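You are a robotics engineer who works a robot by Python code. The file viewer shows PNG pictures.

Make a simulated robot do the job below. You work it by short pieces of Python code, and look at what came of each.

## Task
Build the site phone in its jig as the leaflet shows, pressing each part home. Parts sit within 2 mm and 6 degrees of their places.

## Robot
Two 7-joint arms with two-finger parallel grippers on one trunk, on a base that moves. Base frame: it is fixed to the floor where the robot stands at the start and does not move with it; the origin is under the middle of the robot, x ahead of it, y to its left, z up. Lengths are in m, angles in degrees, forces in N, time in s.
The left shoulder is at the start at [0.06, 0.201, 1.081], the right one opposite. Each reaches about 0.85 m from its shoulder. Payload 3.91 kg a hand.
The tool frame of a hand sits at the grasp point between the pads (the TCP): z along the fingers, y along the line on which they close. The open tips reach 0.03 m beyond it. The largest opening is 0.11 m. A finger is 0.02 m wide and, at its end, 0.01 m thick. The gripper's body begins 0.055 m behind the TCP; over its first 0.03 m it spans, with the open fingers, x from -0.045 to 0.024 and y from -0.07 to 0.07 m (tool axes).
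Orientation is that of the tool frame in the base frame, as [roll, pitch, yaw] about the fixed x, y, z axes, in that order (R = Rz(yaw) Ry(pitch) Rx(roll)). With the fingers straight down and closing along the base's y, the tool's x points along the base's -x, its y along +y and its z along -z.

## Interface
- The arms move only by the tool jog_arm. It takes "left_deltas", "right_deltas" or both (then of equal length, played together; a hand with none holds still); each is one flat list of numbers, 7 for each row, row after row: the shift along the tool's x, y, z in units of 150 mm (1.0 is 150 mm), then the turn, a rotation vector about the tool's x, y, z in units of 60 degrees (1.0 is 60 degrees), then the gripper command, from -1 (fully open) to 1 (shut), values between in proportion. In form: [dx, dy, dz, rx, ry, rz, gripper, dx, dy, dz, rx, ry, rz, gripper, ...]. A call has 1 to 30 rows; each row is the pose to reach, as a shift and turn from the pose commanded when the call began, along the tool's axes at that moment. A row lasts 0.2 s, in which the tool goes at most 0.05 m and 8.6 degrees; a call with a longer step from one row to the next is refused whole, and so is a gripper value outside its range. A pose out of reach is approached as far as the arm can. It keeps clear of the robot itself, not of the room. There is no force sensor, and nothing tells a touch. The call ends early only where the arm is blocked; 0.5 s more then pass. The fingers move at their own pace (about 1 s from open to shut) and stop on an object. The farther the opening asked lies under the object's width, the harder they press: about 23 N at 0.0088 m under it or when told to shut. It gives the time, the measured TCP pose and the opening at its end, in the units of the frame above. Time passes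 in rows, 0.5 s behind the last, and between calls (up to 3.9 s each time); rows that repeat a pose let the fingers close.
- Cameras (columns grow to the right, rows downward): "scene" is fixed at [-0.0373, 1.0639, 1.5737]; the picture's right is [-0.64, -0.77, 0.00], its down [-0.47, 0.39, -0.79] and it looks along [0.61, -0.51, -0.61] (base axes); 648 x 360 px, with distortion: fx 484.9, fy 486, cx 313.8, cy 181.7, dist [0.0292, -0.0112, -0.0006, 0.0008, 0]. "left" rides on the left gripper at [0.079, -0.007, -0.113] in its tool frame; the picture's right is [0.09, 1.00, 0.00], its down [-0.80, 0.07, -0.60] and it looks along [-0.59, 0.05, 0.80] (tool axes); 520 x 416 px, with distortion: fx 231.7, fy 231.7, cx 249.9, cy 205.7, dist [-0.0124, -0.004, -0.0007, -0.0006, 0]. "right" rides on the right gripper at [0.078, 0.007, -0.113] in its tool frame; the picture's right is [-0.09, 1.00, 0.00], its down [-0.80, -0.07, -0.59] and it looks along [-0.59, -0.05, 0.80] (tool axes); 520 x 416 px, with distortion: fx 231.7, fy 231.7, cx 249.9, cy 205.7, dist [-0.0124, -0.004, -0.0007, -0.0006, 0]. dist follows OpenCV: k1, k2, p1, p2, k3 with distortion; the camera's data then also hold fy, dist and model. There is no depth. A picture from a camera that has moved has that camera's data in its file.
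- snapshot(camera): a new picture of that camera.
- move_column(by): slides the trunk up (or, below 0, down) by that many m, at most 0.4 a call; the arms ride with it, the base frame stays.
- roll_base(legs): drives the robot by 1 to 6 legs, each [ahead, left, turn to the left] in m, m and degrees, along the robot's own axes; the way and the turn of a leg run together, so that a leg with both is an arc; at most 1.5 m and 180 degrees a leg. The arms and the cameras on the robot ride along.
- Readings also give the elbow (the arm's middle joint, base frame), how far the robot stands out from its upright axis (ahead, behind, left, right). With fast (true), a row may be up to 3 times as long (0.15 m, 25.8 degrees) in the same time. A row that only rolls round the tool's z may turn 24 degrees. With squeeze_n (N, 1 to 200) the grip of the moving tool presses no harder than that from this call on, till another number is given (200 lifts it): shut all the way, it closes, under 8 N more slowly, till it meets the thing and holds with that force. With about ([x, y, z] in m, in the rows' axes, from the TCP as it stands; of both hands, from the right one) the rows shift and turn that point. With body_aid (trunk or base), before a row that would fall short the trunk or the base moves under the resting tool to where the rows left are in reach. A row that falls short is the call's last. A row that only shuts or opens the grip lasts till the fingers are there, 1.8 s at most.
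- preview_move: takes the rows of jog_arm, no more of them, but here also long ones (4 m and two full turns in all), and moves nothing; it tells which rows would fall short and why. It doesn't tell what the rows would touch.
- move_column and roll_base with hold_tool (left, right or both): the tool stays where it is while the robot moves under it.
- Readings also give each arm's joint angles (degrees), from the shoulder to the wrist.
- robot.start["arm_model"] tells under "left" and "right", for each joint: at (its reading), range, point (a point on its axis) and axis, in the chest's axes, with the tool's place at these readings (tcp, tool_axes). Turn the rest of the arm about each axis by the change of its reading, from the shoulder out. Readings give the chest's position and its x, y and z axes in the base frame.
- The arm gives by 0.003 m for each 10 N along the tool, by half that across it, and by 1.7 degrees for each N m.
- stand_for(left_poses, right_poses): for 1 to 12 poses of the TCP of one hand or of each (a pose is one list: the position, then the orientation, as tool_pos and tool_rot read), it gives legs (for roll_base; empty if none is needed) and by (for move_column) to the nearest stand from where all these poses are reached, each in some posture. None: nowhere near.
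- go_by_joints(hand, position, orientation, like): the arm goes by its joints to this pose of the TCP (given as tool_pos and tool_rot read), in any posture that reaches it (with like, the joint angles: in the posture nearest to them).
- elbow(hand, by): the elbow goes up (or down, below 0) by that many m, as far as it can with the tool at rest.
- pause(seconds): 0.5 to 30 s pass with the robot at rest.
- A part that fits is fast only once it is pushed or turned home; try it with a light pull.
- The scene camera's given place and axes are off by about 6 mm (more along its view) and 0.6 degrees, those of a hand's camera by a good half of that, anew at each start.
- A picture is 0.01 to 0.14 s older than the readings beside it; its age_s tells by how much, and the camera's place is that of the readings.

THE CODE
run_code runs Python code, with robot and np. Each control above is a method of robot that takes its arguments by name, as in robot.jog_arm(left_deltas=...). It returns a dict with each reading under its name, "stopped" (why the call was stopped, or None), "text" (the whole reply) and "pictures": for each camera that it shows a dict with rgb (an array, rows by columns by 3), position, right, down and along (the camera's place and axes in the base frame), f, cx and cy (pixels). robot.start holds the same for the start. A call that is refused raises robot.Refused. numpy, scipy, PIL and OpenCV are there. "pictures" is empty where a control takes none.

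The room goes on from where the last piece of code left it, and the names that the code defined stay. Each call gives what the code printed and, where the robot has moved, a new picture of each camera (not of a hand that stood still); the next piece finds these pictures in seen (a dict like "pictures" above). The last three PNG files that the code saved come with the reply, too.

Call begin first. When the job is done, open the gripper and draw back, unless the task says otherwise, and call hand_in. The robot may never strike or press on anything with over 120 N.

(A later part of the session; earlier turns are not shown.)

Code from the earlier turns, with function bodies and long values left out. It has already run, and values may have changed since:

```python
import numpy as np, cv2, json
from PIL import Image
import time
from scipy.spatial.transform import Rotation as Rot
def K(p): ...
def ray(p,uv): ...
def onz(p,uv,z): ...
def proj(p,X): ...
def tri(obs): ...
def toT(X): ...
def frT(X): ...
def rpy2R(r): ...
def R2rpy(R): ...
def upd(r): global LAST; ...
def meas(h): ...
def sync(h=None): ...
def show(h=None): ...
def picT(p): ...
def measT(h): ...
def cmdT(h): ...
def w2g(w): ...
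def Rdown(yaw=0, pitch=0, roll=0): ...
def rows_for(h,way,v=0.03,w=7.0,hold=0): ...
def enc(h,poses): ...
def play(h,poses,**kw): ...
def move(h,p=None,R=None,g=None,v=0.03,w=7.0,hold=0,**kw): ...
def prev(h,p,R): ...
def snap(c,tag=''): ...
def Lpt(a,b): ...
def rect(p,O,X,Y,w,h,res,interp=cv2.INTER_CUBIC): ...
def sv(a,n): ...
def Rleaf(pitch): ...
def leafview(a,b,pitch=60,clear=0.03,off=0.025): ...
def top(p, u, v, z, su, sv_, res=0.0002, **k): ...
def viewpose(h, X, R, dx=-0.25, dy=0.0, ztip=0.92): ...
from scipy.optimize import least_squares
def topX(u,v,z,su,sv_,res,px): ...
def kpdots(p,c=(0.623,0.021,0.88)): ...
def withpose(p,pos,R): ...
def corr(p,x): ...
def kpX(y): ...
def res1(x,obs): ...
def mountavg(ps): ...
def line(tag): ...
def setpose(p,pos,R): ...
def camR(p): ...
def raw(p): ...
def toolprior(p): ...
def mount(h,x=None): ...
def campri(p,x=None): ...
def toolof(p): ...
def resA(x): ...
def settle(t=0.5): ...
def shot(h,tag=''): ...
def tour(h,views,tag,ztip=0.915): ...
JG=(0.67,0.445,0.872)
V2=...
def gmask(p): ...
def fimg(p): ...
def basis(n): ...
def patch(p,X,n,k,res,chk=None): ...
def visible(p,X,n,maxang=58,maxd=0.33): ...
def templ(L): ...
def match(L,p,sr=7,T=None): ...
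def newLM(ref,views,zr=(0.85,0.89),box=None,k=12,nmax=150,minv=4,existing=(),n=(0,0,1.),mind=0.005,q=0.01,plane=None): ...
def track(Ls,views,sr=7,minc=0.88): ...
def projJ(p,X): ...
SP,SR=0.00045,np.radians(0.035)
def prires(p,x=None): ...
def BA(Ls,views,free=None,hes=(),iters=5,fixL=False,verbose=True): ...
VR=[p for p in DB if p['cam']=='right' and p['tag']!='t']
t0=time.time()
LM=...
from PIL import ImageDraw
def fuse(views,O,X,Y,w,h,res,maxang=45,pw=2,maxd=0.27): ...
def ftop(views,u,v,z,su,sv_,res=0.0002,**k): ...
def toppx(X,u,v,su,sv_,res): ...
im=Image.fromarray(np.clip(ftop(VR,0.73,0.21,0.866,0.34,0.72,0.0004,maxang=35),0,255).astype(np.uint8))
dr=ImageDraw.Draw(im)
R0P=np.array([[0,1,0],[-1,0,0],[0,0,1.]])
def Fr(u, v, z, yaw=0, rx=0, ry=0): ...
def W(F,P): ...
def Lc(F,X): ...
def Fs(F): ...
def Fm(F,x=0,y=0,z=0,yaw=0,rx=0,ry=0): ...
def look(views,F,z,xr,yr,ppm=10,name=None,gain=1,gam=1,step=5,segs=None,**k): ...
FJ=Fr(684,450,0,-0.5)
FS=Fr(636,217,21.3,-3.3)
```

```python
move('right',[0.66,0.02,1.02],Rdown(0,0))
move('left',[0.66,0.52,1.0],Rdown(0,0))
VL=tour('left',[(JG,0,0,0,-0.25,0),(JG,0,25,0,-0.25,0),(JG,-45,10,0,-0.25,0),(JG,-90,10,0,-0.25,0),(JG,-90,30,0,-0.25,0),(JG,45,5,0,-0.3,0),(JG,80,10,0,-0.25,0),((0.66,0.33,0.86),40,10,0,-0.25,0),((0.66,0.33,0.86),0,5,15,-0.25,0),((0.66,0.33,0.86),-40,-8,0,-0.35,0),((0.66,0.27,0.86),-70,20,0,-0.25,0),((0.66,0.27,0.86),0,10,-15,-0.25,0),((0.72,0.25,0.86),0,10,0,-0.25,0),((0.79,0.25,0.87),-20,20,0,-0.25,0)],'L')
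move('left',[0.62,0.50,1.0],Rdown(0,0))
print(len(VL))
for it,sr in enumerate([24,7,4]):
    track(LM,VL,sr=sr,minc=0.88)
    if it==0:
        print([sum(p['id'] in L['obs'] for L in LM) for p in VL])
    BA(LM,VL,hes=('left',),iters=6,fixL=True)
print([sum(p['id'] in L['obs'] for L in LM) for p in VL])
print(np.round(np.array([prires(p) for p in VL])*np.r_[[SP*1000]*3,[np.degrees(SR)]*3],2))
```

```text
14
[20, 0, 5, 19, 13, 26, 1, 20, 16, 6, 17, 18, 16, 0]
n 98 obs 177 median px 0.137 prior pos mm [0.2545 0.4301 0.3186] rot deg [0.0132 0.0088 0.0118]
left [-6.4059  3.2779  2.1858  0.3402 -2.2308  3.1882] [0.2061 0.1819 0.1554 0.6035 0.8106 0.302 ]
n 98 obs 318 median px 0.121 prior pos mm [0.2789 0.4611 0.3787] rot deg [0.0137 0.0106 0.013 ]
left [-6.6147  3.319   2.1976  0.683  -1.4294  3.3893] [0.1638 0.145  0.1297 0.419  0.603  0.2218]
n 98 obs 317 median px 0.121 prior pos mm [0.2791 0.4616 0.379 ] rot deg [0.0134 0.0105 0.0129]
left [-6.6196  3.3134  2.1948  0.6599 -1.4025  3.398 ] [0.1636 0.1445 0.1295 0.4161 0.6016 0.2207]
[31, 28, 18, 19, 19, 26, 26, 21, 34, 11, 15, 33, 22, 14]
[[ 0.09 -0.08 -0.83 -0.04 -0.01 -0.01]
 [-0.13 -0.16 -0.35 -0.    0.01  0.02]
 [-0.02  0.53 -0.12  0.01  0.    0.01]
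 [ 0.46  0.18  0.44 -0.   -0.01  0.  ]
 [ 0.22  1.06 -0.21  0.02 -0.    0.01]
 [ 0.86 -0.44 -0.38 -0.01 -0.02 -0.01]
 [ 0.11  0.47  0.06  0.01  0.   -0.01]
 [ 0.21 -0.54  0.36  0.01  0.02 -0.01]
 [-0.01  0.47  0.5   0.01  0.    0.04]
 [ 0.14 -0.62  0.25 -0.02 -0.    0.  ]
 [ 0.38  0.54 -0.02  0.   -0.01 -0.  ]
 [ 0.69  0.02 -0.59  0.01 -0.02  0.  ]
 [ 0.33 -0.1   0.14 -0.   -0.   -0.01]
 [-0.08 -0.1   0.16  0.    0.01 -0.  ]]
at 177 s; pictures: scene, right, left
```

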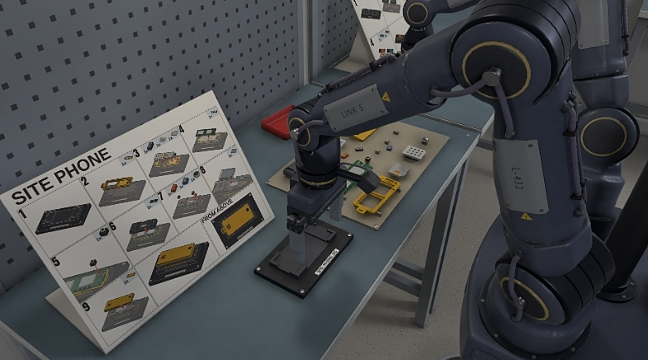

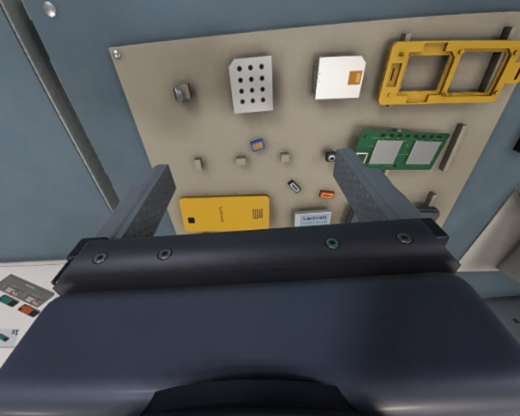

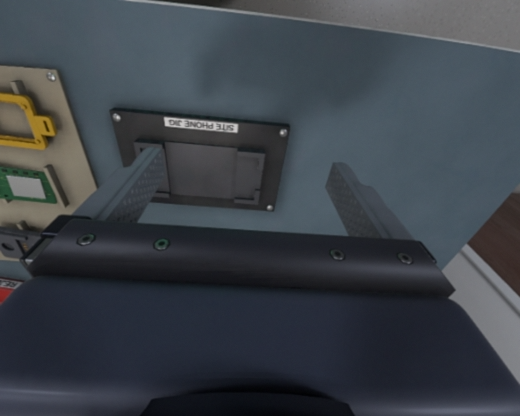

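```python
def over(p,segs,box,sc=6,name=None,gain=1,gam=1,col='red'):
    x0,y0,x1,y1=[int(v) for v in box]
    Mx=np.array([[1/sc,0,x0],[0,1/sc,y0]],float)
    a=cv2.warpAffine(fimg(p),Mx,((x1-x0)*sc,(y1-y0)*sc),flags=cv2.INTER_CUBIC|cv2.WARP_INVERSE_MAP)
    im=Image.fromarray(np.clip(255*(np.clip(a*gain,0,None)/255)**gam,0,255).astype(np.uint8)); dr=ImageDraw.Draw(im)
    for sg in segs:
        c=col
        if isinstance(sg,tuple): sg,c=sg
        uv=(proj(p,np.array(sg))-[x0,y0])*sc; dr.line([tuple(q) for q in uv],fill=c)
    if name: im.save(name)
    return np.array(im)
def fingersegs(t,R,w,z0=0.0):
    out=[]
    for sg in(-1,1):
        a,b=sg*w/2,sg*(w/2+0.01)
        out+=[[[0.01,a,z0],[0.01,a,0.03],[-0.01,a,0.03],[-0.01,a,z0]],[[0.01,a,0.03],[0.01,b,0.03],[0.01,b,z0]]]
    return [np.array(s_)@R.T+t for s_ in out]
move('right',[0.66,0.33,1.0],Rdown(0,0)) if False else None
FW=[]
for w in(0.11,0.056,0.02,0.0):
    move('right',g=w); settle(1.0); p=shot('right','fing'); FW.append(p); print(p['w'])
ims=[over(FW[0],fingersegs(*toolof(FW[0]),FW[0]['w']),(130,135,380,215),sc=6,gam=0.7)]
ims.append(over(FW[1],fingersegs(*toolof(FW[1]),FW[1]['w']),(130,135,380,215),sc=6,gam=0.7))
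sv(np.vstack(ims),'a.png')
sv(np.hstack([over(p,fingersegs(*toolof(p),p['w']),(210,135,300,235),sc=8,gam=0.7) for p in FW[2:]]),'b.png')
```

```text
0.11
0.0553
0.0195
0.0
at 187 s; pictures: scene, right, a.png, b.png
```

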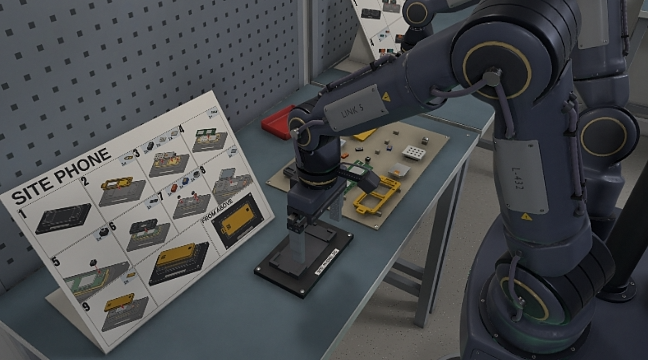

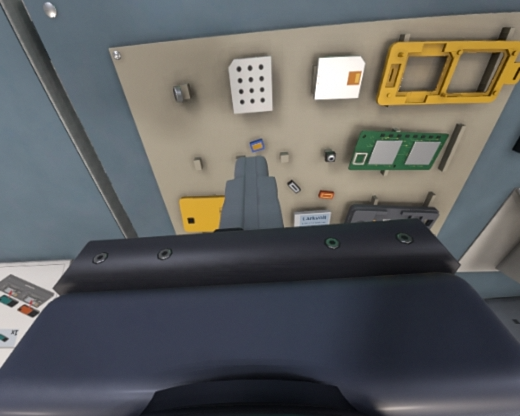

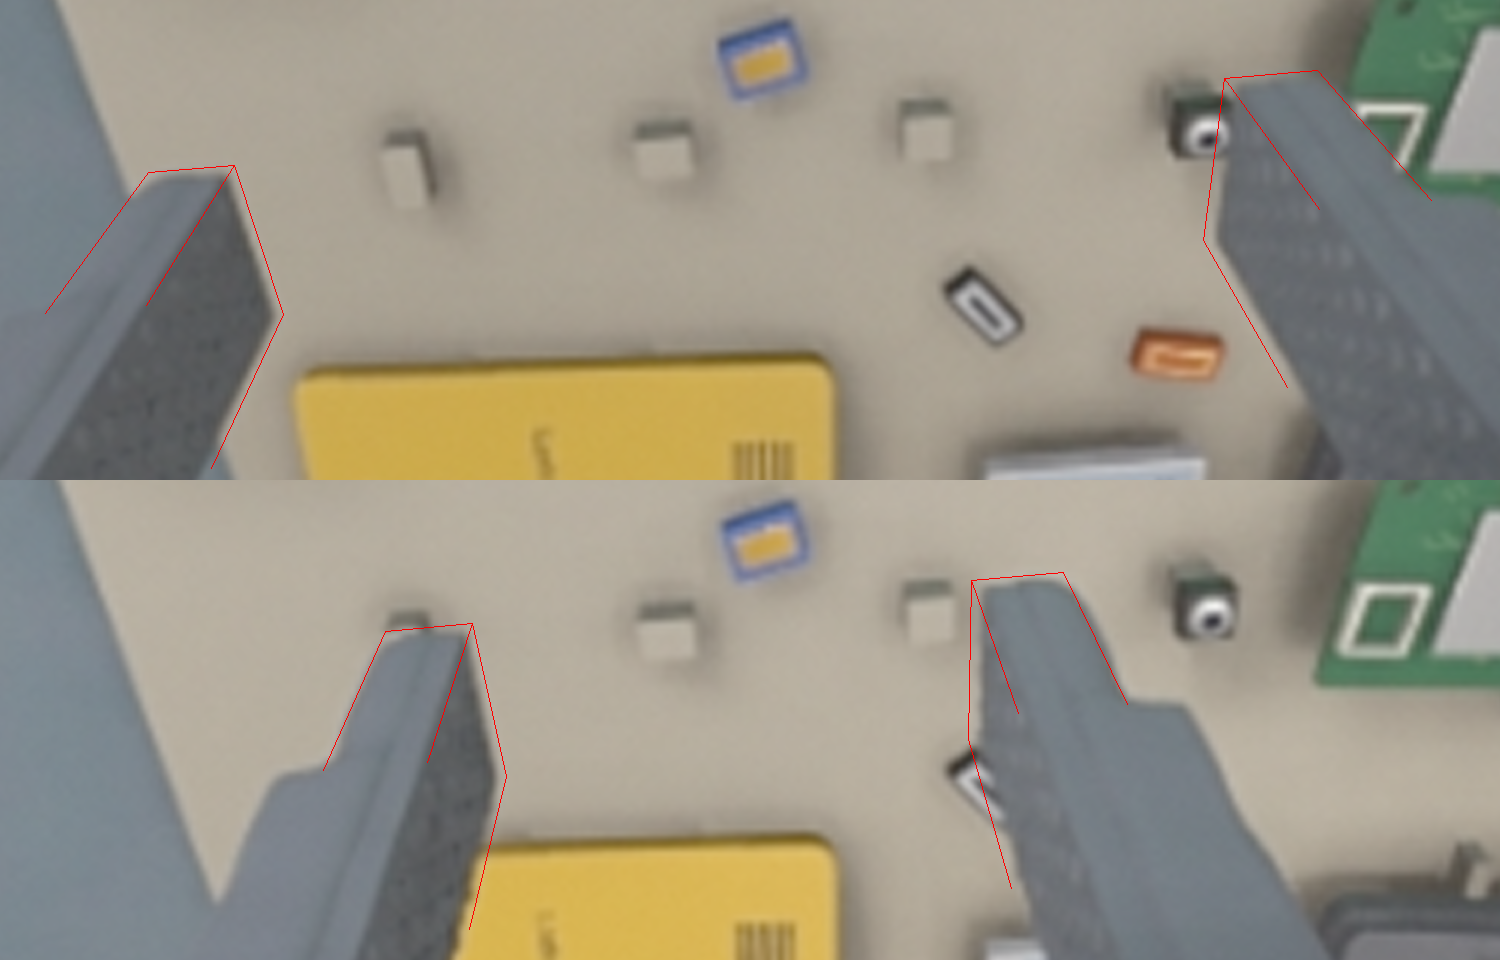

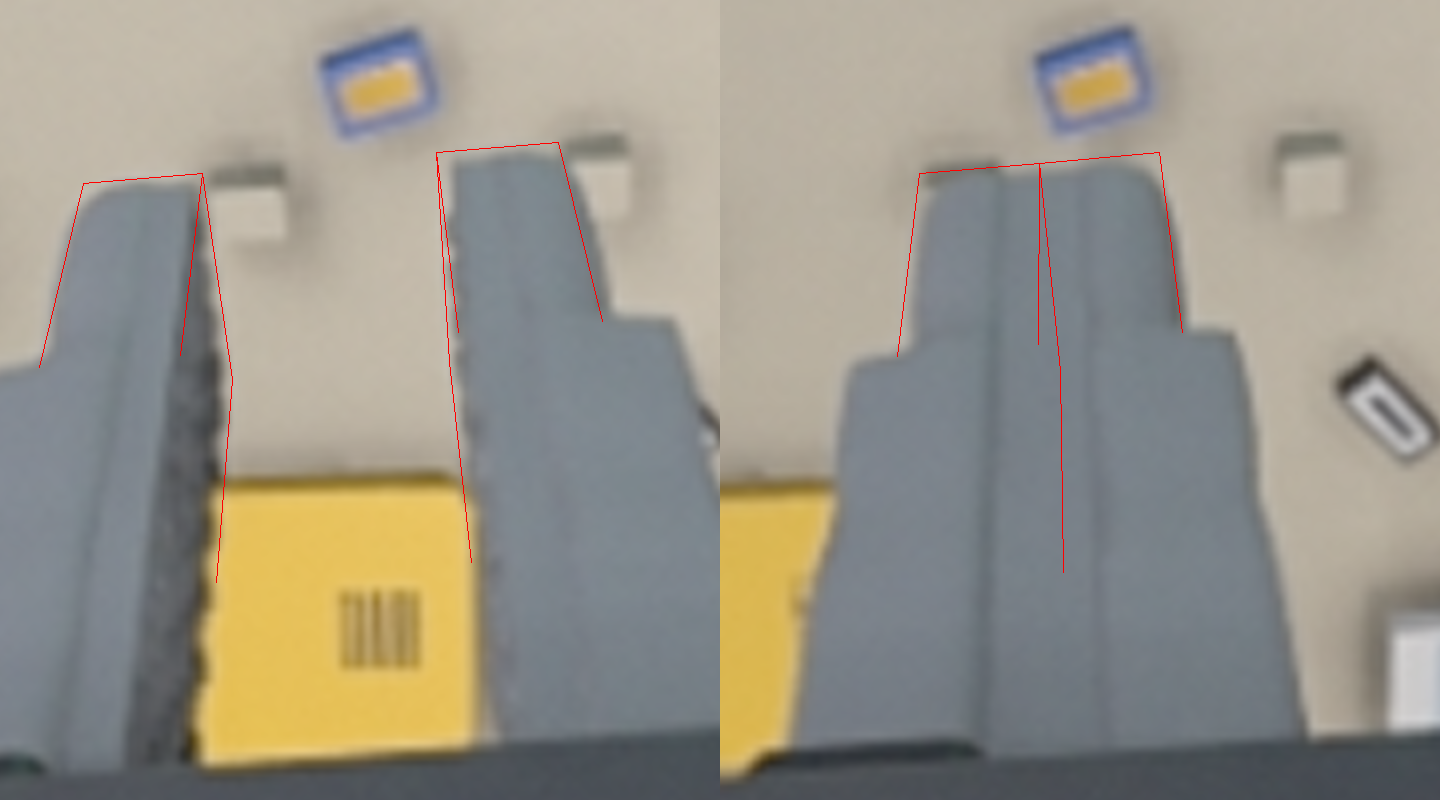

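```python
move('left',[0.52,0.70,1.06],Rdown(0,0))
move('right',g=0.11)
def localize(p,Ls=None,verbose=False):
    Ls=[L for L in (LM if Ls is None else Ls) if L.get('live',True)]
    for sr in(7,3):
        for L in Ls:
            m=match(L,p,sr)
            if m is not None and m[1]>0.86: L['obs'][p['id']]=m
            else: L['obs'].pop(p['id'],None)
        S=[L for L in Ls if p['id'] in L['obs']]
        if S: BA(S,[p],iters=4,fixL=True,verbose=False)
    p['nlm']=len(S); p['med']=np.median([L['err'][p['id']] for L in S]) if S else -1
    if verbose: print('loc',p['id'],p['cam'],'n',p['nlm'],'med',round(p['med'],2),'prior',np.round(prires(p)*np.r_[[SP*1000]*3,[np.degrees(SR)]*3],2))
    return p
SPK=(0.637,-0.058,0.861)
V3=tour('right',[((0.636,0.21,0.868),0,45,0,-0.25,0),((0.63,0.06,0.868),0,45,0,-0.25,0),(SPK,0,45,0,-0.2,0),(SPK,0,0,0,-0.1,0),(SPK,80,40,0,-0.2,0),(SPK,-70,35,0,-0.2,0),((0.80,-0.03,0.865),-70,30,0,-0.2,0),((0.80,-0.03,0.865),0,15,0,-0.2,0),((0.80,-0.03,0.865),70,35,0,-0.2,0),((0.80,-0.02,0.865),0,50,0,-0.2,0),((0.77,0.08,0.86),0,45,0,-0.2,0),((0.82,0.2,0.87),0,50,0,-0.2,0),((0.72,0.2,0.865),0,50,0,-0.2,0)],'obl',ztip=0.91)
move('right',[0.72,0.15,1.0],Rdown(0,10))
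for p in V3: localize(p,verbose=True)
VR+=V3
def crop(p,X,r=(90,50),sc=5,segs=(),name=None,flip=True,**k):
    c=proj(p,np.array(X)); a=over(p,segs,(round(c[0])-r[0],round(c[1])-r[1],round(c[0])+r[0],round(c[1])+r[1]),sc=sc,**k)
    if flip: a=a[::-1,::-1]
    if name: sv(a,name)
    return a
sv(np.vstack([crop(V3[0],(0.636,0.21,0.868),(140,55)),crop(V3[1],(0.63,0.06,0.868),(140,55))]),'a.png')
sv(np.vstack([np.hstack([crop(V3[i],SPK,(28,28),sc=10) for i in ii]) for ii in((2,3),(4,5))]),'b.png')
sv(np.vstack([crop(V3[11],(0.825,0.21,0.87),(140,50),gam=0.7),crop(V3[12],(0.72,0.2,0.865),(140,50))]),'c.png')
```

```text
loc 92 right n 1 med 0.58 prior [ 0.18  0.44  0.08  0.   -0.    0.01]
loc 93 right n 6 med 0.02 prior [ 0.01 -0.37  0.22 -0.   -0.   -0.01]
loc 94 right n 3 med 0.03 prior [-0.09 -0.19 -0.7   0.    0.01 -0.01]
loc 95 right n 19 med 0.06 prior [ 0.09 -0.13 -0.31  0.   -0.01  0.  ]
loc 96 right n 0 med -1 prior [0. 0. 0. 0. 0. 0.]
loc 97 right n 3 med 0.08 prior [ 0.13 -0.32  0.11 -0.   -0.   -0.  ]
loc 98 right n 5 med 0.33 prior [-0.17 -0.14 -0.06 -0.    0.   -0.  ]
loc 99 right n 8 med 0.13 prior [-0.35  0.88  0.34  0.01  0.    0.05]
loc 100 right n 1 med 0.09 prior [ 0.49 -0.17  0.07 -0.   -0.01 -0.  ]
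loc 101 right n 0 med -1 prior [0. 0. 0. 0. 0. 0.]
loc 102 right n 4 med 0.68 prior [ 0.14  0.    0.36  0.   -0.    0.  ]
loc 103 right n 1 med 0.04 prior [ 0.15 -0.    0.21 -0.   -0.    0.  ]
loc 104 right n 4 med 0.36 prior [-0.27 -0.07 -0.05  0.01  0.    0.  ]
at 232 s; pictures: scene, right, left, a.png, b.png, c.png
```

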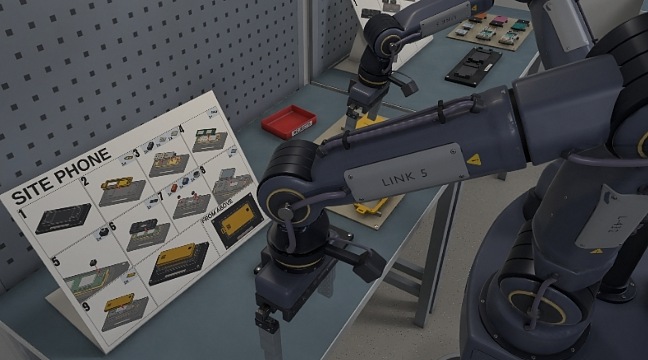

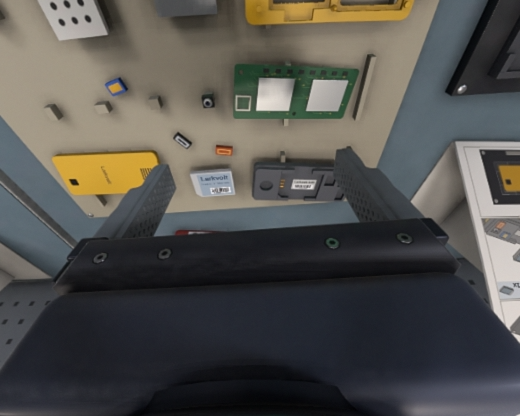

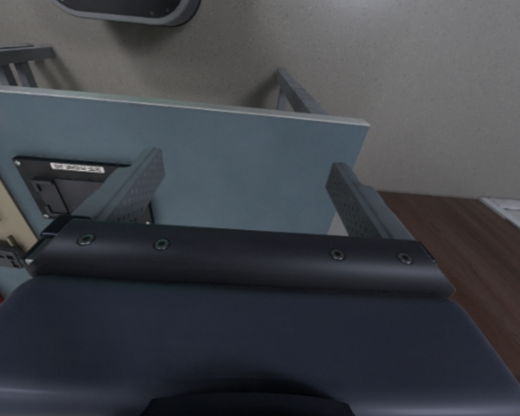

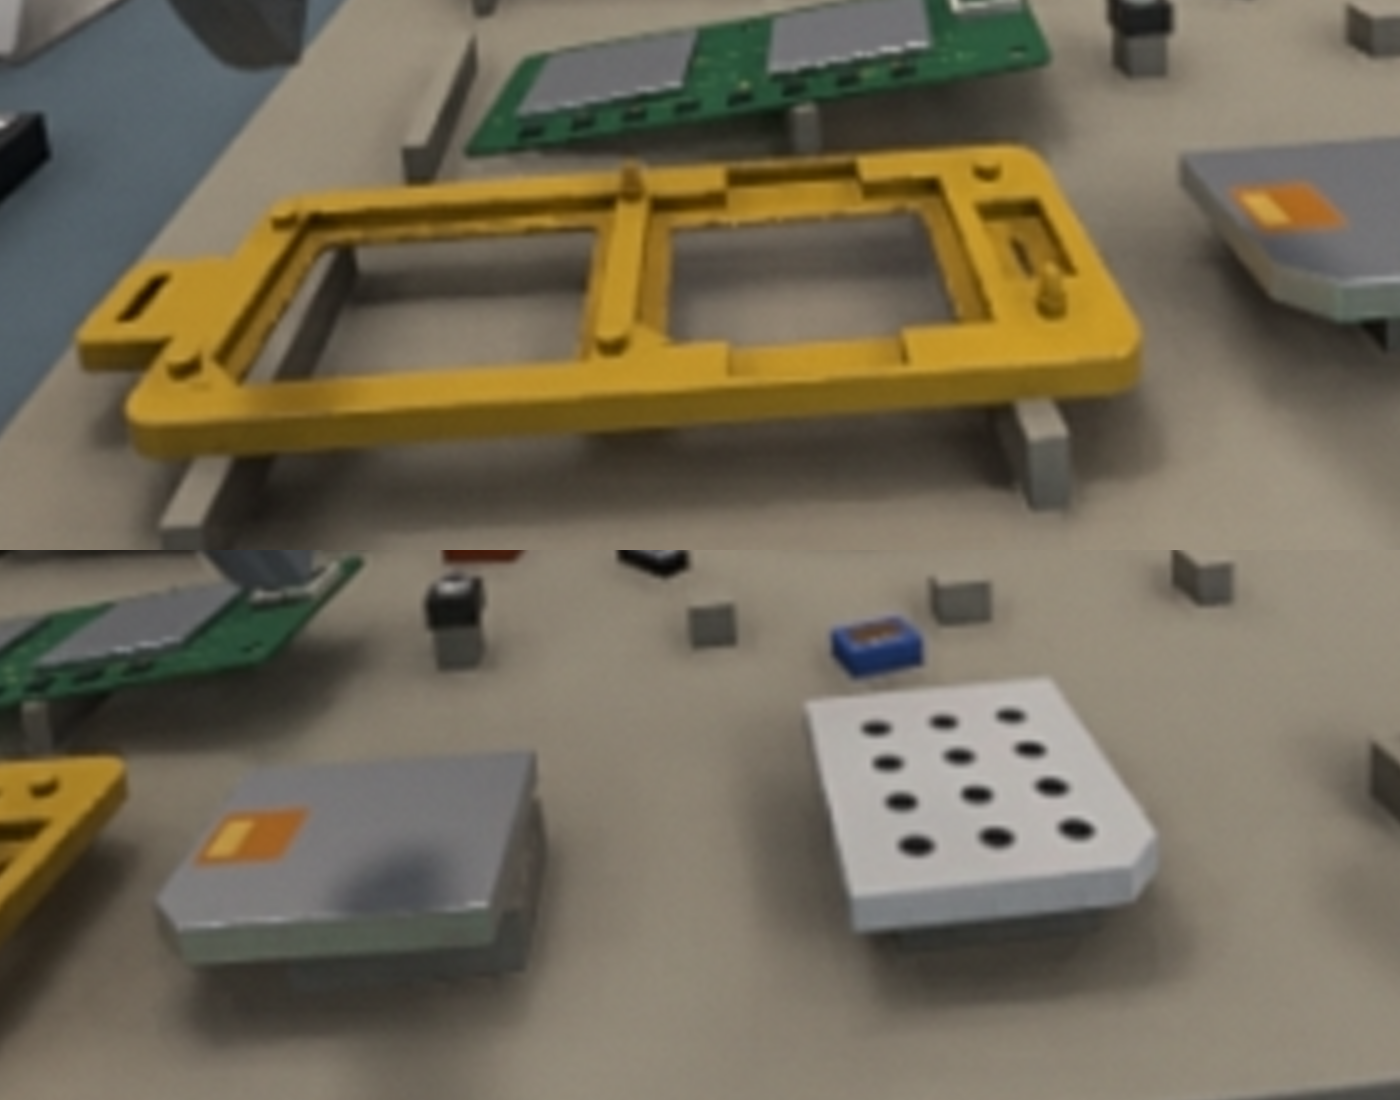

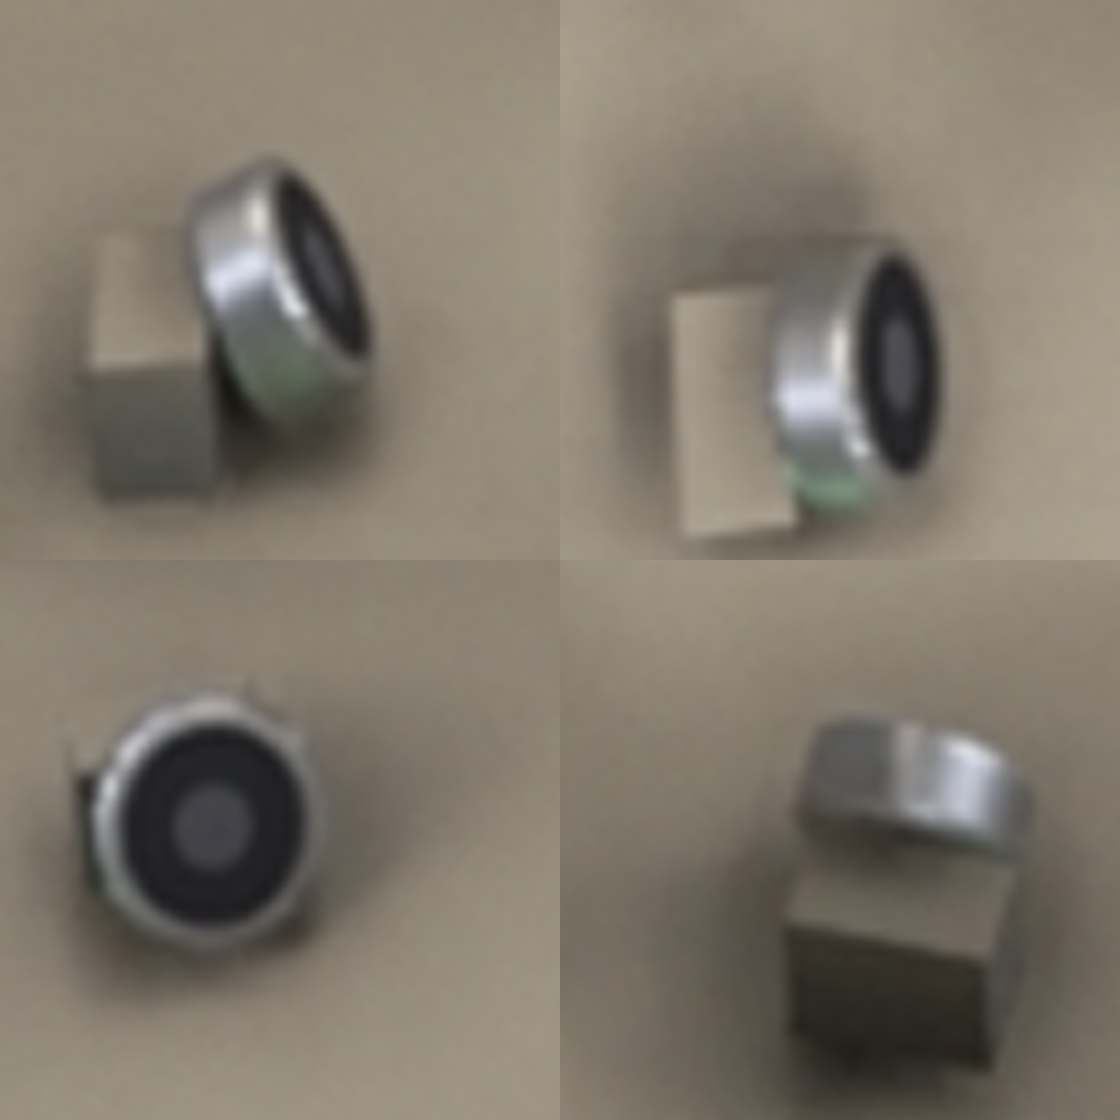

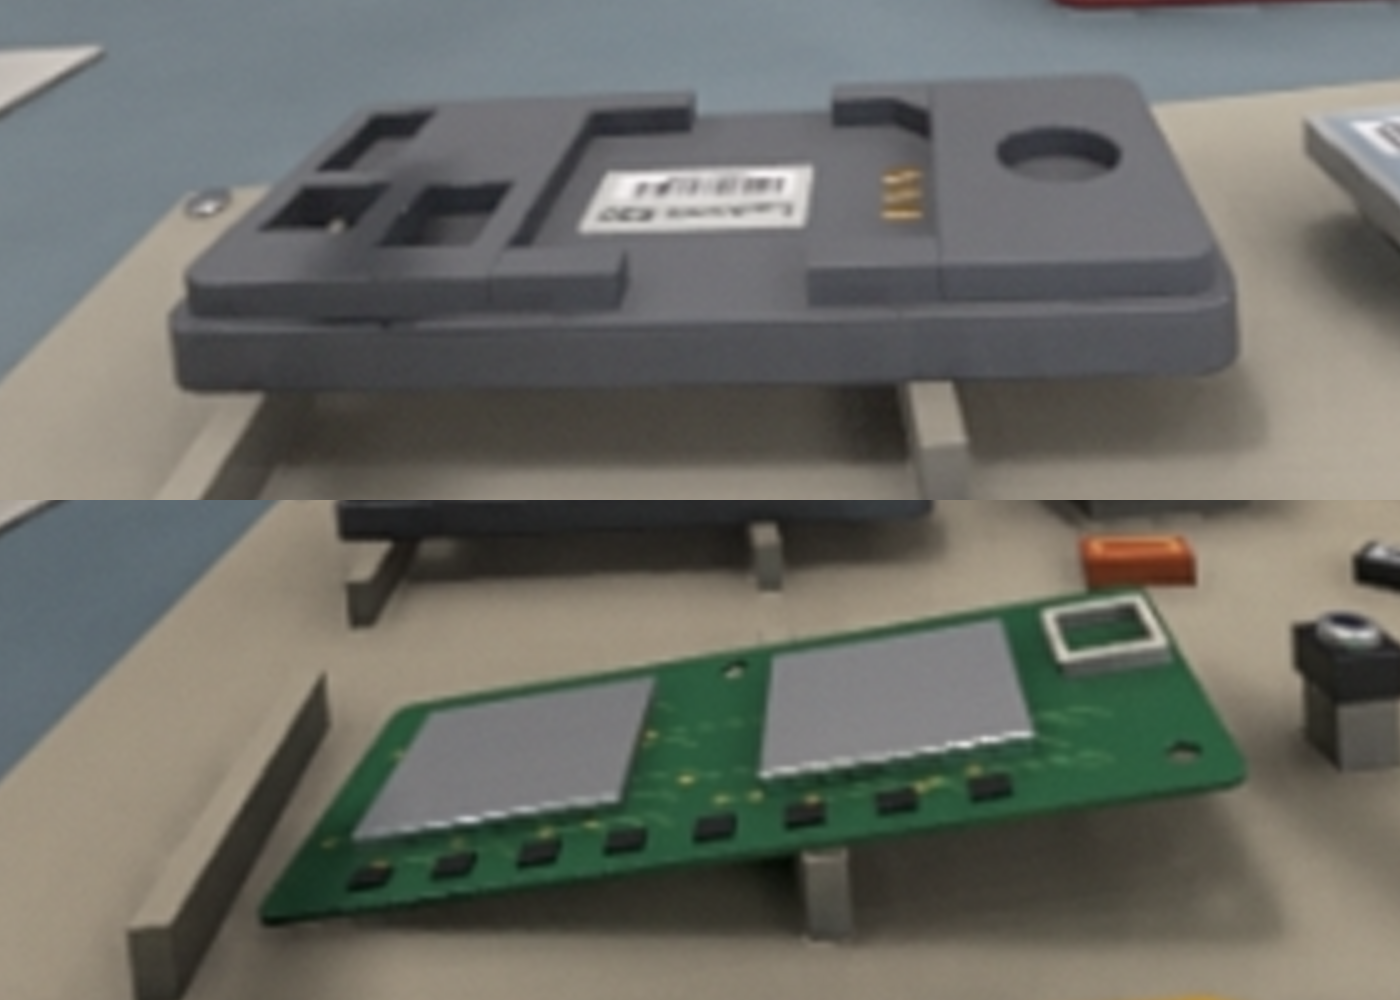

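```python
CV=(0.80,-0.03,0.865)
sv(np.vstack([np.hstack([crop(V3[6],CV,(85,75),sc=4),crop(V3[8],CV,(85,75),sc=4)]),crop(V3[9],(0.80,-0.02,0.865),(170,50),sc=4)]),'a.png')
sv(crop(V3[10],(0.77,0.08,0.86),(100,65),sc=7),'b.png')
for L in LM:
    x=Lc(FS,L['X'])
    if abs(x[0])<85 and abs(x[1])<35: print(np.round(x,2),len(L['obs']))
print([ (np.round(Lc(FJ,L['X']),1),len(L['obs'])) for L in LM if L['X'][1]>0.35])
```

```text
[ 50.75 -10.2   -0.42] 11
[50.43  9.11 -0.05] 11
[ 45.31 -19.     0.02] 13
[-73.52   4.45  -0.06] 18
[-50.31  16.75  -4.97] 13
[-74.04  -6.38  -0.04] 18
[ 58.23 -10.01  -0.01] 15
[44.47 17.68 -0.1 ] 15
[ 13.01 -25.54   0.02] 10
[-65.7    9.5   -0.31] 11
[ 3.62 13.66 -4.29] 5
[(array([-37.3, -59.7,  12.3]), 16), (array([ 37.8, -52.4,  12.5]), 21), (array([89.5, 45.5, 11.7]), 16), (array([ 38.3, -60. ,  12.4]), 21), (array([-37.8, -52.1,  12.3]), 16), (array([ -3.5, -57.7,  12.3]), 17), (array([ 23.9, -54.3,  12.4]), 20), (array([-13.2, -58.8,  12.3]), 18), (array([ 63.9, -28.2,  25. ]), 16), (array([ 28.8, -59.3,  12.4]), 21), (array([ -6.9, -52.8,  12.3]), 17), (array([-19.2, -54.2,  12.3]), 17), (array([-86.9, -54.2,  11.2]), 7), (array([-10.9, -54.2,  12.3]), 17), (array([-62.7, -28.4,  24.6]), 11), (array([-32.2, -54.3,  12.3]), 16), (array([  2.6, -57.7,  12.3]), 18), (array([ 15.8, -56.5,  12.4]), 20), (array([  7.7, -54.1,  12.3]), 19), (array([-25.4, -54.2,  12.3]), 16), (array([-41.8,  29.9,  24.1]), 15), (array([-69.8, -34.5,  24.5]), 11), (array([-91.5, -51.6,  14.1]), 7), (array([69.5, 31.6, 24.9]), 21), (array([ 33. , -55.7,  12.4]), 22), (array([-64. , -14.7,  22.8]), 11), (array([-66.7,  14.5,  23.8]), 13), (array([-37.8,  32.3,  16.6]), 15), (array([-69.9, -16. ,  24.2]), 10)]
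at 232 s; pictures: a.png, b.png
```

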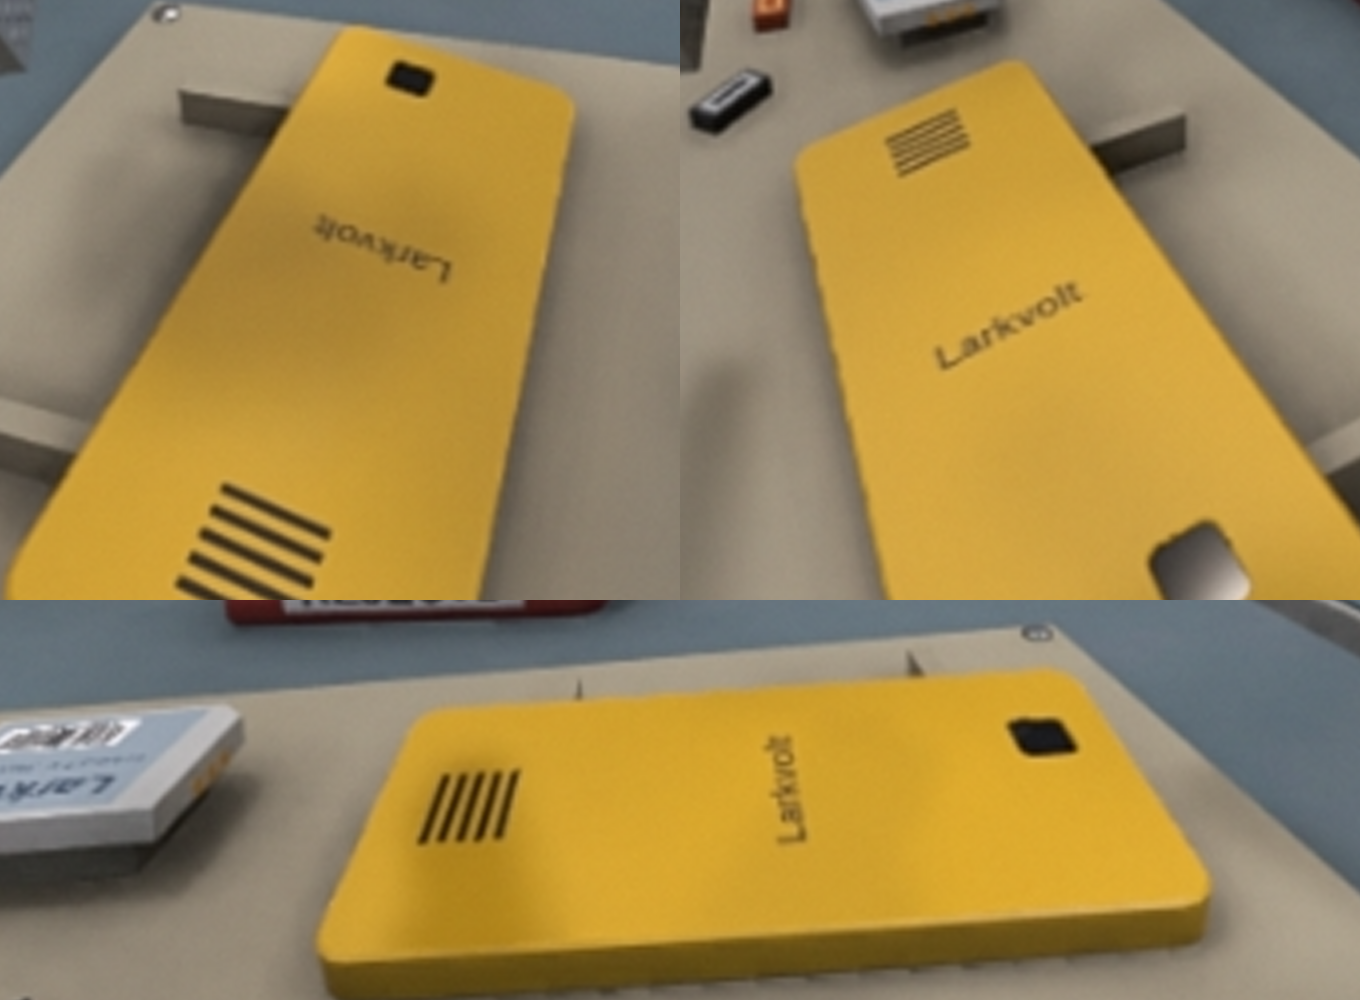

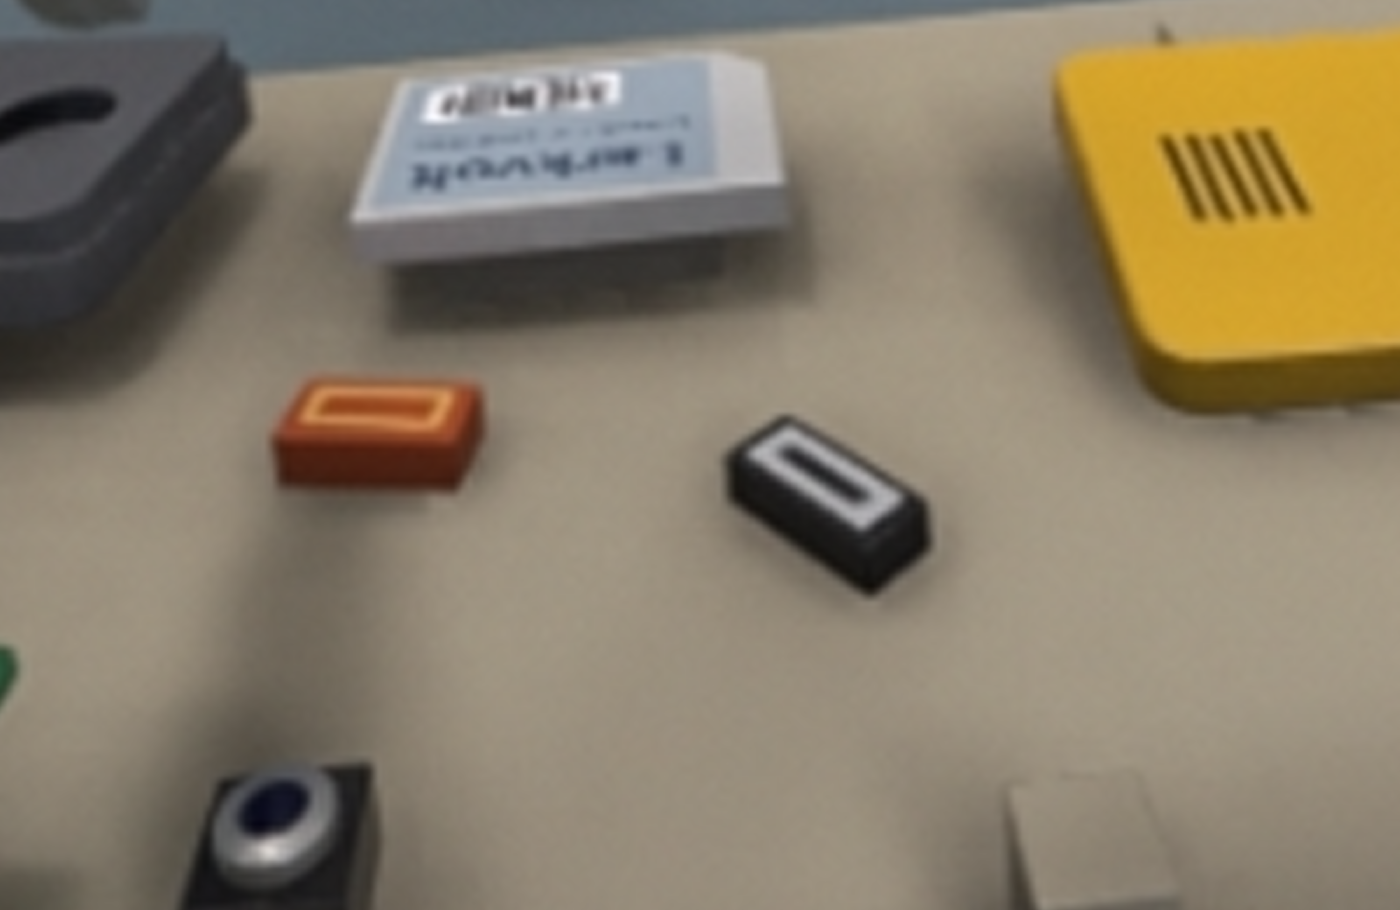

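```python
from scipy.special import ndtr
def seg(a,b,z,depth,side,step=6.0,trim=1.2):
    # edge a->b (mm, part frame) at height z; a wall goes down by depth; side=+1: wall faces right of a->b
    a=np.array(a,float);b=np.array(b,float);Ln=np.linalg.norm(b-a);t=(b-a)/Ln; n=side*np.array([t[1],-t[0]])
    return [(a,b,z,depth,n,trim)]
def poly(pts,z,depth,side=1,trim=1.2):
    out=[]
    for i in range(len(pts)): out+=seg(pts[i],pts[(i+1)%len(pts)],z,depth,side,trim=trim)
    return out
def rectp(cx,cy,lx,ly): return [(cx-lx/2,cy-ly/2),(cx+lx/2,cy-ly/2),(cx+lx/2,cy+ly/2),(cx-lx/2,cy+ly/2)]
def circ(cx,cy,r,z,depth,side=1,n=12):
    out=[]
    for k in range(n):
        a=2*np.pi*k/n; c=np.array([cx,cy])+r*np.array([np.cos(a),np.sin(a)]); t=np.array([-np.sin(a),np.cos(a)])*min(0.18*r,1.0)
        out+=seg(c-t,c+t,z,depth,side,trim=0)
    return out
def chunks(E,ns=None,step=7.0):
    if ns is None: ns=[max(1,int(round((np.linalg.norm(e[1]-e[0])-2*e[5])/step))) for e in E]
    A=[];B=[];D=[];Nn=[];I=[]
    for k,((a,b,z,dp,n,tr),m) in enumerate(zip(E,ns)):
        t=(b-a)/np.linalg.norm(b-a); a2=a+t*tr; b2=b-t*tr; f=np.arange(m+1)[:,None]/m; pts=np.c_[a2+(b2-a2)*f,np.full(m+1,z)]
        A.append(pts[:-1]);B.append(pts[1:]);D+=[dp]*m;Nn+=[[n[0],n[1],0]]*m;I+=[k]*m
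    return np.vstack(A),np.vstack(B),np.array(D,float),np.array(Nn),np.array(I),ns
SIG={'right':0.62,'left':0.72}
def emeas(p,F,C,sr=1.5,win=2.2,mask=True):
    A,B,D,Nn,I,_=C; out=[]; img=fimg(p); mk=gmask(p); sg=SIG[p['cam']]; cam=Lc(F,p['position'])
    fr=np.linspace(0.04,0.96,9)[:,None]; dl=np.arange(-sr,sr+1e-6,0.1)
    for i in range(len(A)):
        Pm=A[i]+(B[i]-A[i])*fr; Xw=W(F,Pm)
        if (Xw[4]-p['position'])@p['along']<0.04: continue
        uv=proj(p,Xw)
        if uv[:,0].min()<5 or uv[:,0].max()>514 or uv[:,1].min()<5 or uv[:,1].max()>410: continue
        t=uv[-1]-uv[0]; ln=np.linalg.norm(t); t/=ln; n=np.array([t[1],-t[0]])
        if (proj(p,W(F,Pm[4]+Nn[i]*0.5))-uv[4])@n<0: n=-n
        d=0.0; vis=(cam-Pm[4])@Nn[i]>0 and D[i]>0
        if vis: d=(proj(p,W(F,Pm[4]-[0,0,D[i]]))-uv[4])@n
        two=vis and 0.35<d<9
        ss=np.arange(-win-sr*0.5,win+sr*0.5+(d if two else 0)+1e-6,0.4)
        q=(uv[:,None,:]+ss[None,:,None]*n).astype(np.float32)
        qi=np.clip(q.round().astype(int),0,[519,415])
        if mask and mk[qi[...,1],qi[...,0]].min()==0: continue
        pr=cv2.remap(img,q[...,0],q[...,1],cv2.INTER_CUBIC).mean(0).astype(float); pr=pr-pr.mean(0)
        s1=ndtr((ss[None]-dl[:,None])/sg); Bm=[np.ones_like(s1),np.broadcast_to(ss/6,s1.shape),s1]; reg=[0,0.35,1e-4]
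        if two:
            s2=ndtr((ss[None]-dl[:,None]-d)/sg); Bm=[Bm[0],Bm[1],(s1+s2)/2,s1-s2]; reg=[0,0.35,1e-4,0.02 if d<2 else 0.002]
        Bm=np.stack(Bm,-1); G=Bm.transpose(0,2,1)@Bm+np.diag(reg); y=Bm.transpose(0,2,1)@pr; co=np.linalg.solve(G,y)
        cost=(pr**2).sum()-(co*y).sum((1,2)); k=cost.argmin()
        if k==0 or k==len(dl)-1: continue
        cv_=cost[k-1]-2*cost[k]+cost[k+1]
        if cv_<=0: continue
        de=dl[k]+0.1*(cost[k-1]-cost[k+1])/(2*cv_); s_=np.sqrt((cost[k]/8+1.0)/(cv_/0.01/2))
        if s_>0.6: continue
        out.append((i,n,(uv[4]@n)+de,np.hypot(s_,0.08 if not(two and d<1.5) else 0.2),d if two else 0.0))
    return out
def efit(views,F,model,sh=None,dof=(0,1,2,3,4,5),free=(),srs=(2.5,1.2,0.8),prior=None,verbose=True,Fof=None,step=7.0,mask=True):
    sh=dict(sh or {}); mf=model if callable(model) else (lambda s_:model); F0=F.copy(); dof=list(dof); x=np.r_[np.zeros(len(dof)),[sh[k] for k in free]]
    Fof=Fof or (lambda p,F:F); ns=chunks(mf(sh),step=step)[5]; C0=chunks(mf(sh),ns)
    def un(x):
        d=np.zeros(6); d[dof]=x[:len(dof)]; s2=dict(sh); s2.update(zip(free,x[len(dof):]))
        return Fm(F0,d[0],d[1],d[2],yaw=d[5],rx=d[3],ry=d[4]),s2,d,(chunks(mf(s2),ns) if free else C0)
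    for sr in srs:
        Fc,s2,_,C=un(x); ms=[]
        for p in views:
            m=emeas(p,Fof(p,Fc),C,sr,mask=mask)
            if m: ms.append((p,)+tuple(np.array([a[j] for a in m]) for j in range(5)))
        if not ms: print('no edges'); return F,sh,None
        def rs(x):
            Fc,s2,d,C=un(x); mid=(C[0]+C[1])/2; out=[]
            for p,ii,nn,val,sg,dd in ms:
                out.append(((proj(p,W(Fof(p,Fc),mid[ii]))*nn).sum(1)-val)/sg)
            r=np.concatenate(out); r=np.sign(r)*np.sqrt(4*np.log1p(r*r/4))
            return np.r_[r,d/np.array(prior if prior is not None else [20,20,20,20,20,20.])]
        f=least_squares(rs,x,diff_step=None,max_nfev=25); x=f.x
    Fc,s2,d,C=un(x); mid=(C[0]+C[1])/2
    e=np.concatenate([(proj(p,W(Fof(p,Fc),mid[ii]))*nn).sum(1)-val for p,ii,nn,val,sg,dd in ms]); eid=np.concatenate([C[4][m[1]] for m in ms])
    sd=np.sqrt(np.diag(np.linalg.pinv(f.jac.T@f.jac)))
    info=dict(n=len(e),med=np.median(abs(e)),sd=sd,d=d,e=e,eid=eid)
    if verbose: print(Fs(Fc),'| n',len(e),'med %.2f'%info['med'],'sd',np.round(sd[:len(dof)],2),{k:'%.2f+-%.2f'%(s2[k],sd[len(dof)+i]) for i,k in enumerate(free)})
    return Fc,s2,info
def esegs(F,E,low=False):
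    out=[W(F,[[*e[0],e[2]],[*e[1],e[2]]]) for e in E]
    if low: out+=[(W(F,[[*e[0],e[2]-e[3]],[*e[1],e[2]-e[3]]]),'cyan') for e in E if e[3]>0]
    return out
def near(views,F,maxd=0.22,maxang=50):
    return [p for p in views if visible(p,F[:3,3],F[:3,2],maxang,maxd) and 0<proj(p,F[:3,3])[1]<215]
def jigM(s):
    a,b,t=s['L']/2,s['Wd']/2,s['t']; E=[]
    for sx in(-1,1):
        for sy in(-1,1):
            sd=sx*sy
            E+=seg((sx*40.5,sy*b),(sx*a,sy*b),0,s['h'],sd)+seg((sx*a,sy*b),(sx*a,sy*14),0,s['h'],sd)
            E+=seg((sx*40.5,sy*(b+t)),(sx*(a+t),sy*(b+t)),0,12.2,-sd)+seg((sx*(a+t),sy*(b+t)),(sx*(a+t),sy*14),0,12.2,-sd)
    return E
FJ,JS,inf=efit(near(VR+VL,FJ),Fm(Fr(684,450,24.5,-0.5),0.4,-0.9),jigM,dict(L=129.5,Wd=57.4,t=5.8,h=4),dof=(0,1,2,5),free=('L','Wd','t'))
def shellM(s):
    a,b=s['L']/2,s['Wd']/2; T=s['T']; h=s['h']
    E=seg((-a+6,-b),(11,-b),0,T,1)+seg((36,-b),(a-6,-b),0,T,1)+seg((a,-b+6),(a,b-6),0,T,1)+seg((a-6,b),(36,b),0,T,1)+seg((11,b),(-a+6,b),0,T,1)+seg((-a,b-6),(-a,11),0,T,1)+seg((-a,-11),(-a,-b+6),0,T,1)
    k0,k1,kw=s['k0'],s['k1'],s['kw']/2
    E+=seg((k0+6,-kw),(k1,-kw),0,h,-1)+seg((k1,-kw),(k1,kw),0,h,-1)+seg((k1,kw),(k0,kw),0,h,-1)+seg((k0,kw),(k0,-kw+6),0,h,-1)
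    d0,d1,dw=s['d0'],s['d1'],s['dw']/2
    E+=seg((d0+5.5,-dw),(12,-dw),0,h,-1)+seg((34.2,-dw),(d1,-dw),0,h,-1)+seg((d1,-dw),(d1,dw),0,h,-1)+seg((d1,dw),(34.2,dw),0,h,-1)+seg((12,dw),(d0,dw),0,h,-1)+seg((d0,dw),(d0,-dw+5.5),0,h,-1)
    E+=poly(rectp(s['ex'],0,s['el'],s['ew']),0,h,-1)
    E+=seg((-78.8,7),(-78.8,-7),0,T,1)+seg((-76,-10),(-65,-10),0,T,1)+seg((-65,10),(-76,10),0,T,1)
    return E
FS,SS,inf=efit(near(VR+VL,FS),Fm(Fr(636,217,21.3,-3.3),-0.4,-0.6),shellM,dict(L=128,Wd=56,T=5.3,h=3.5,k0=-56.5,k1=-5.6,kw=42.6,d0=-0.5,d1=46.5,dw=39,ex=55,el=10,ew=20.8),free=('L','Wd','k0','k1','kw','d0','d1','dw','ex','el','ew'))
sv(np.vstack([crop(V3[0],FS[:3,3],(120,50),sc=6,segs=esegs(FS,shellM(SS),True)),crop(V2[3],FJ[:3,3],(120,60),sc=6,segs=esegs(FJ,jigM(JS),True),gain=2)]),'a.png')
```

```text
u 683.03 v 449.77 z 24.45 yaw -0.50 rx 0.00 ry 0.00 | n 519 med 0.10 sd [0.01 0.01 0.02 0.01] {'L': '129.21+-0.02', 'Wd': '57.17+-0.02', 't': '5.96+-0.01'}
u 635.45 v 217.49 z 21.30 yaw -3.17 rx -0.02 ry -0.02 | n 723 med 0.10 sd [0.02 0.01 0.01 0.04 0.02 0.01] {'L': '127.93+-0.04', 'Wd': '55.85+-0.02', 'k0': '-56.45+-0.02', 'k1': '-5.53+-0.03', 'kw': '42.98+-0.02', 'd0': '-0.49+-0.03', 'd1': '46.47+-0.03', 'dw': '38.91+-0.03', 'ex': '55.02+-0.03', 'el': '9.92+-0.03', 'ew': '20.87+-0.05'}
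at 232 s; pictures: a.png
```

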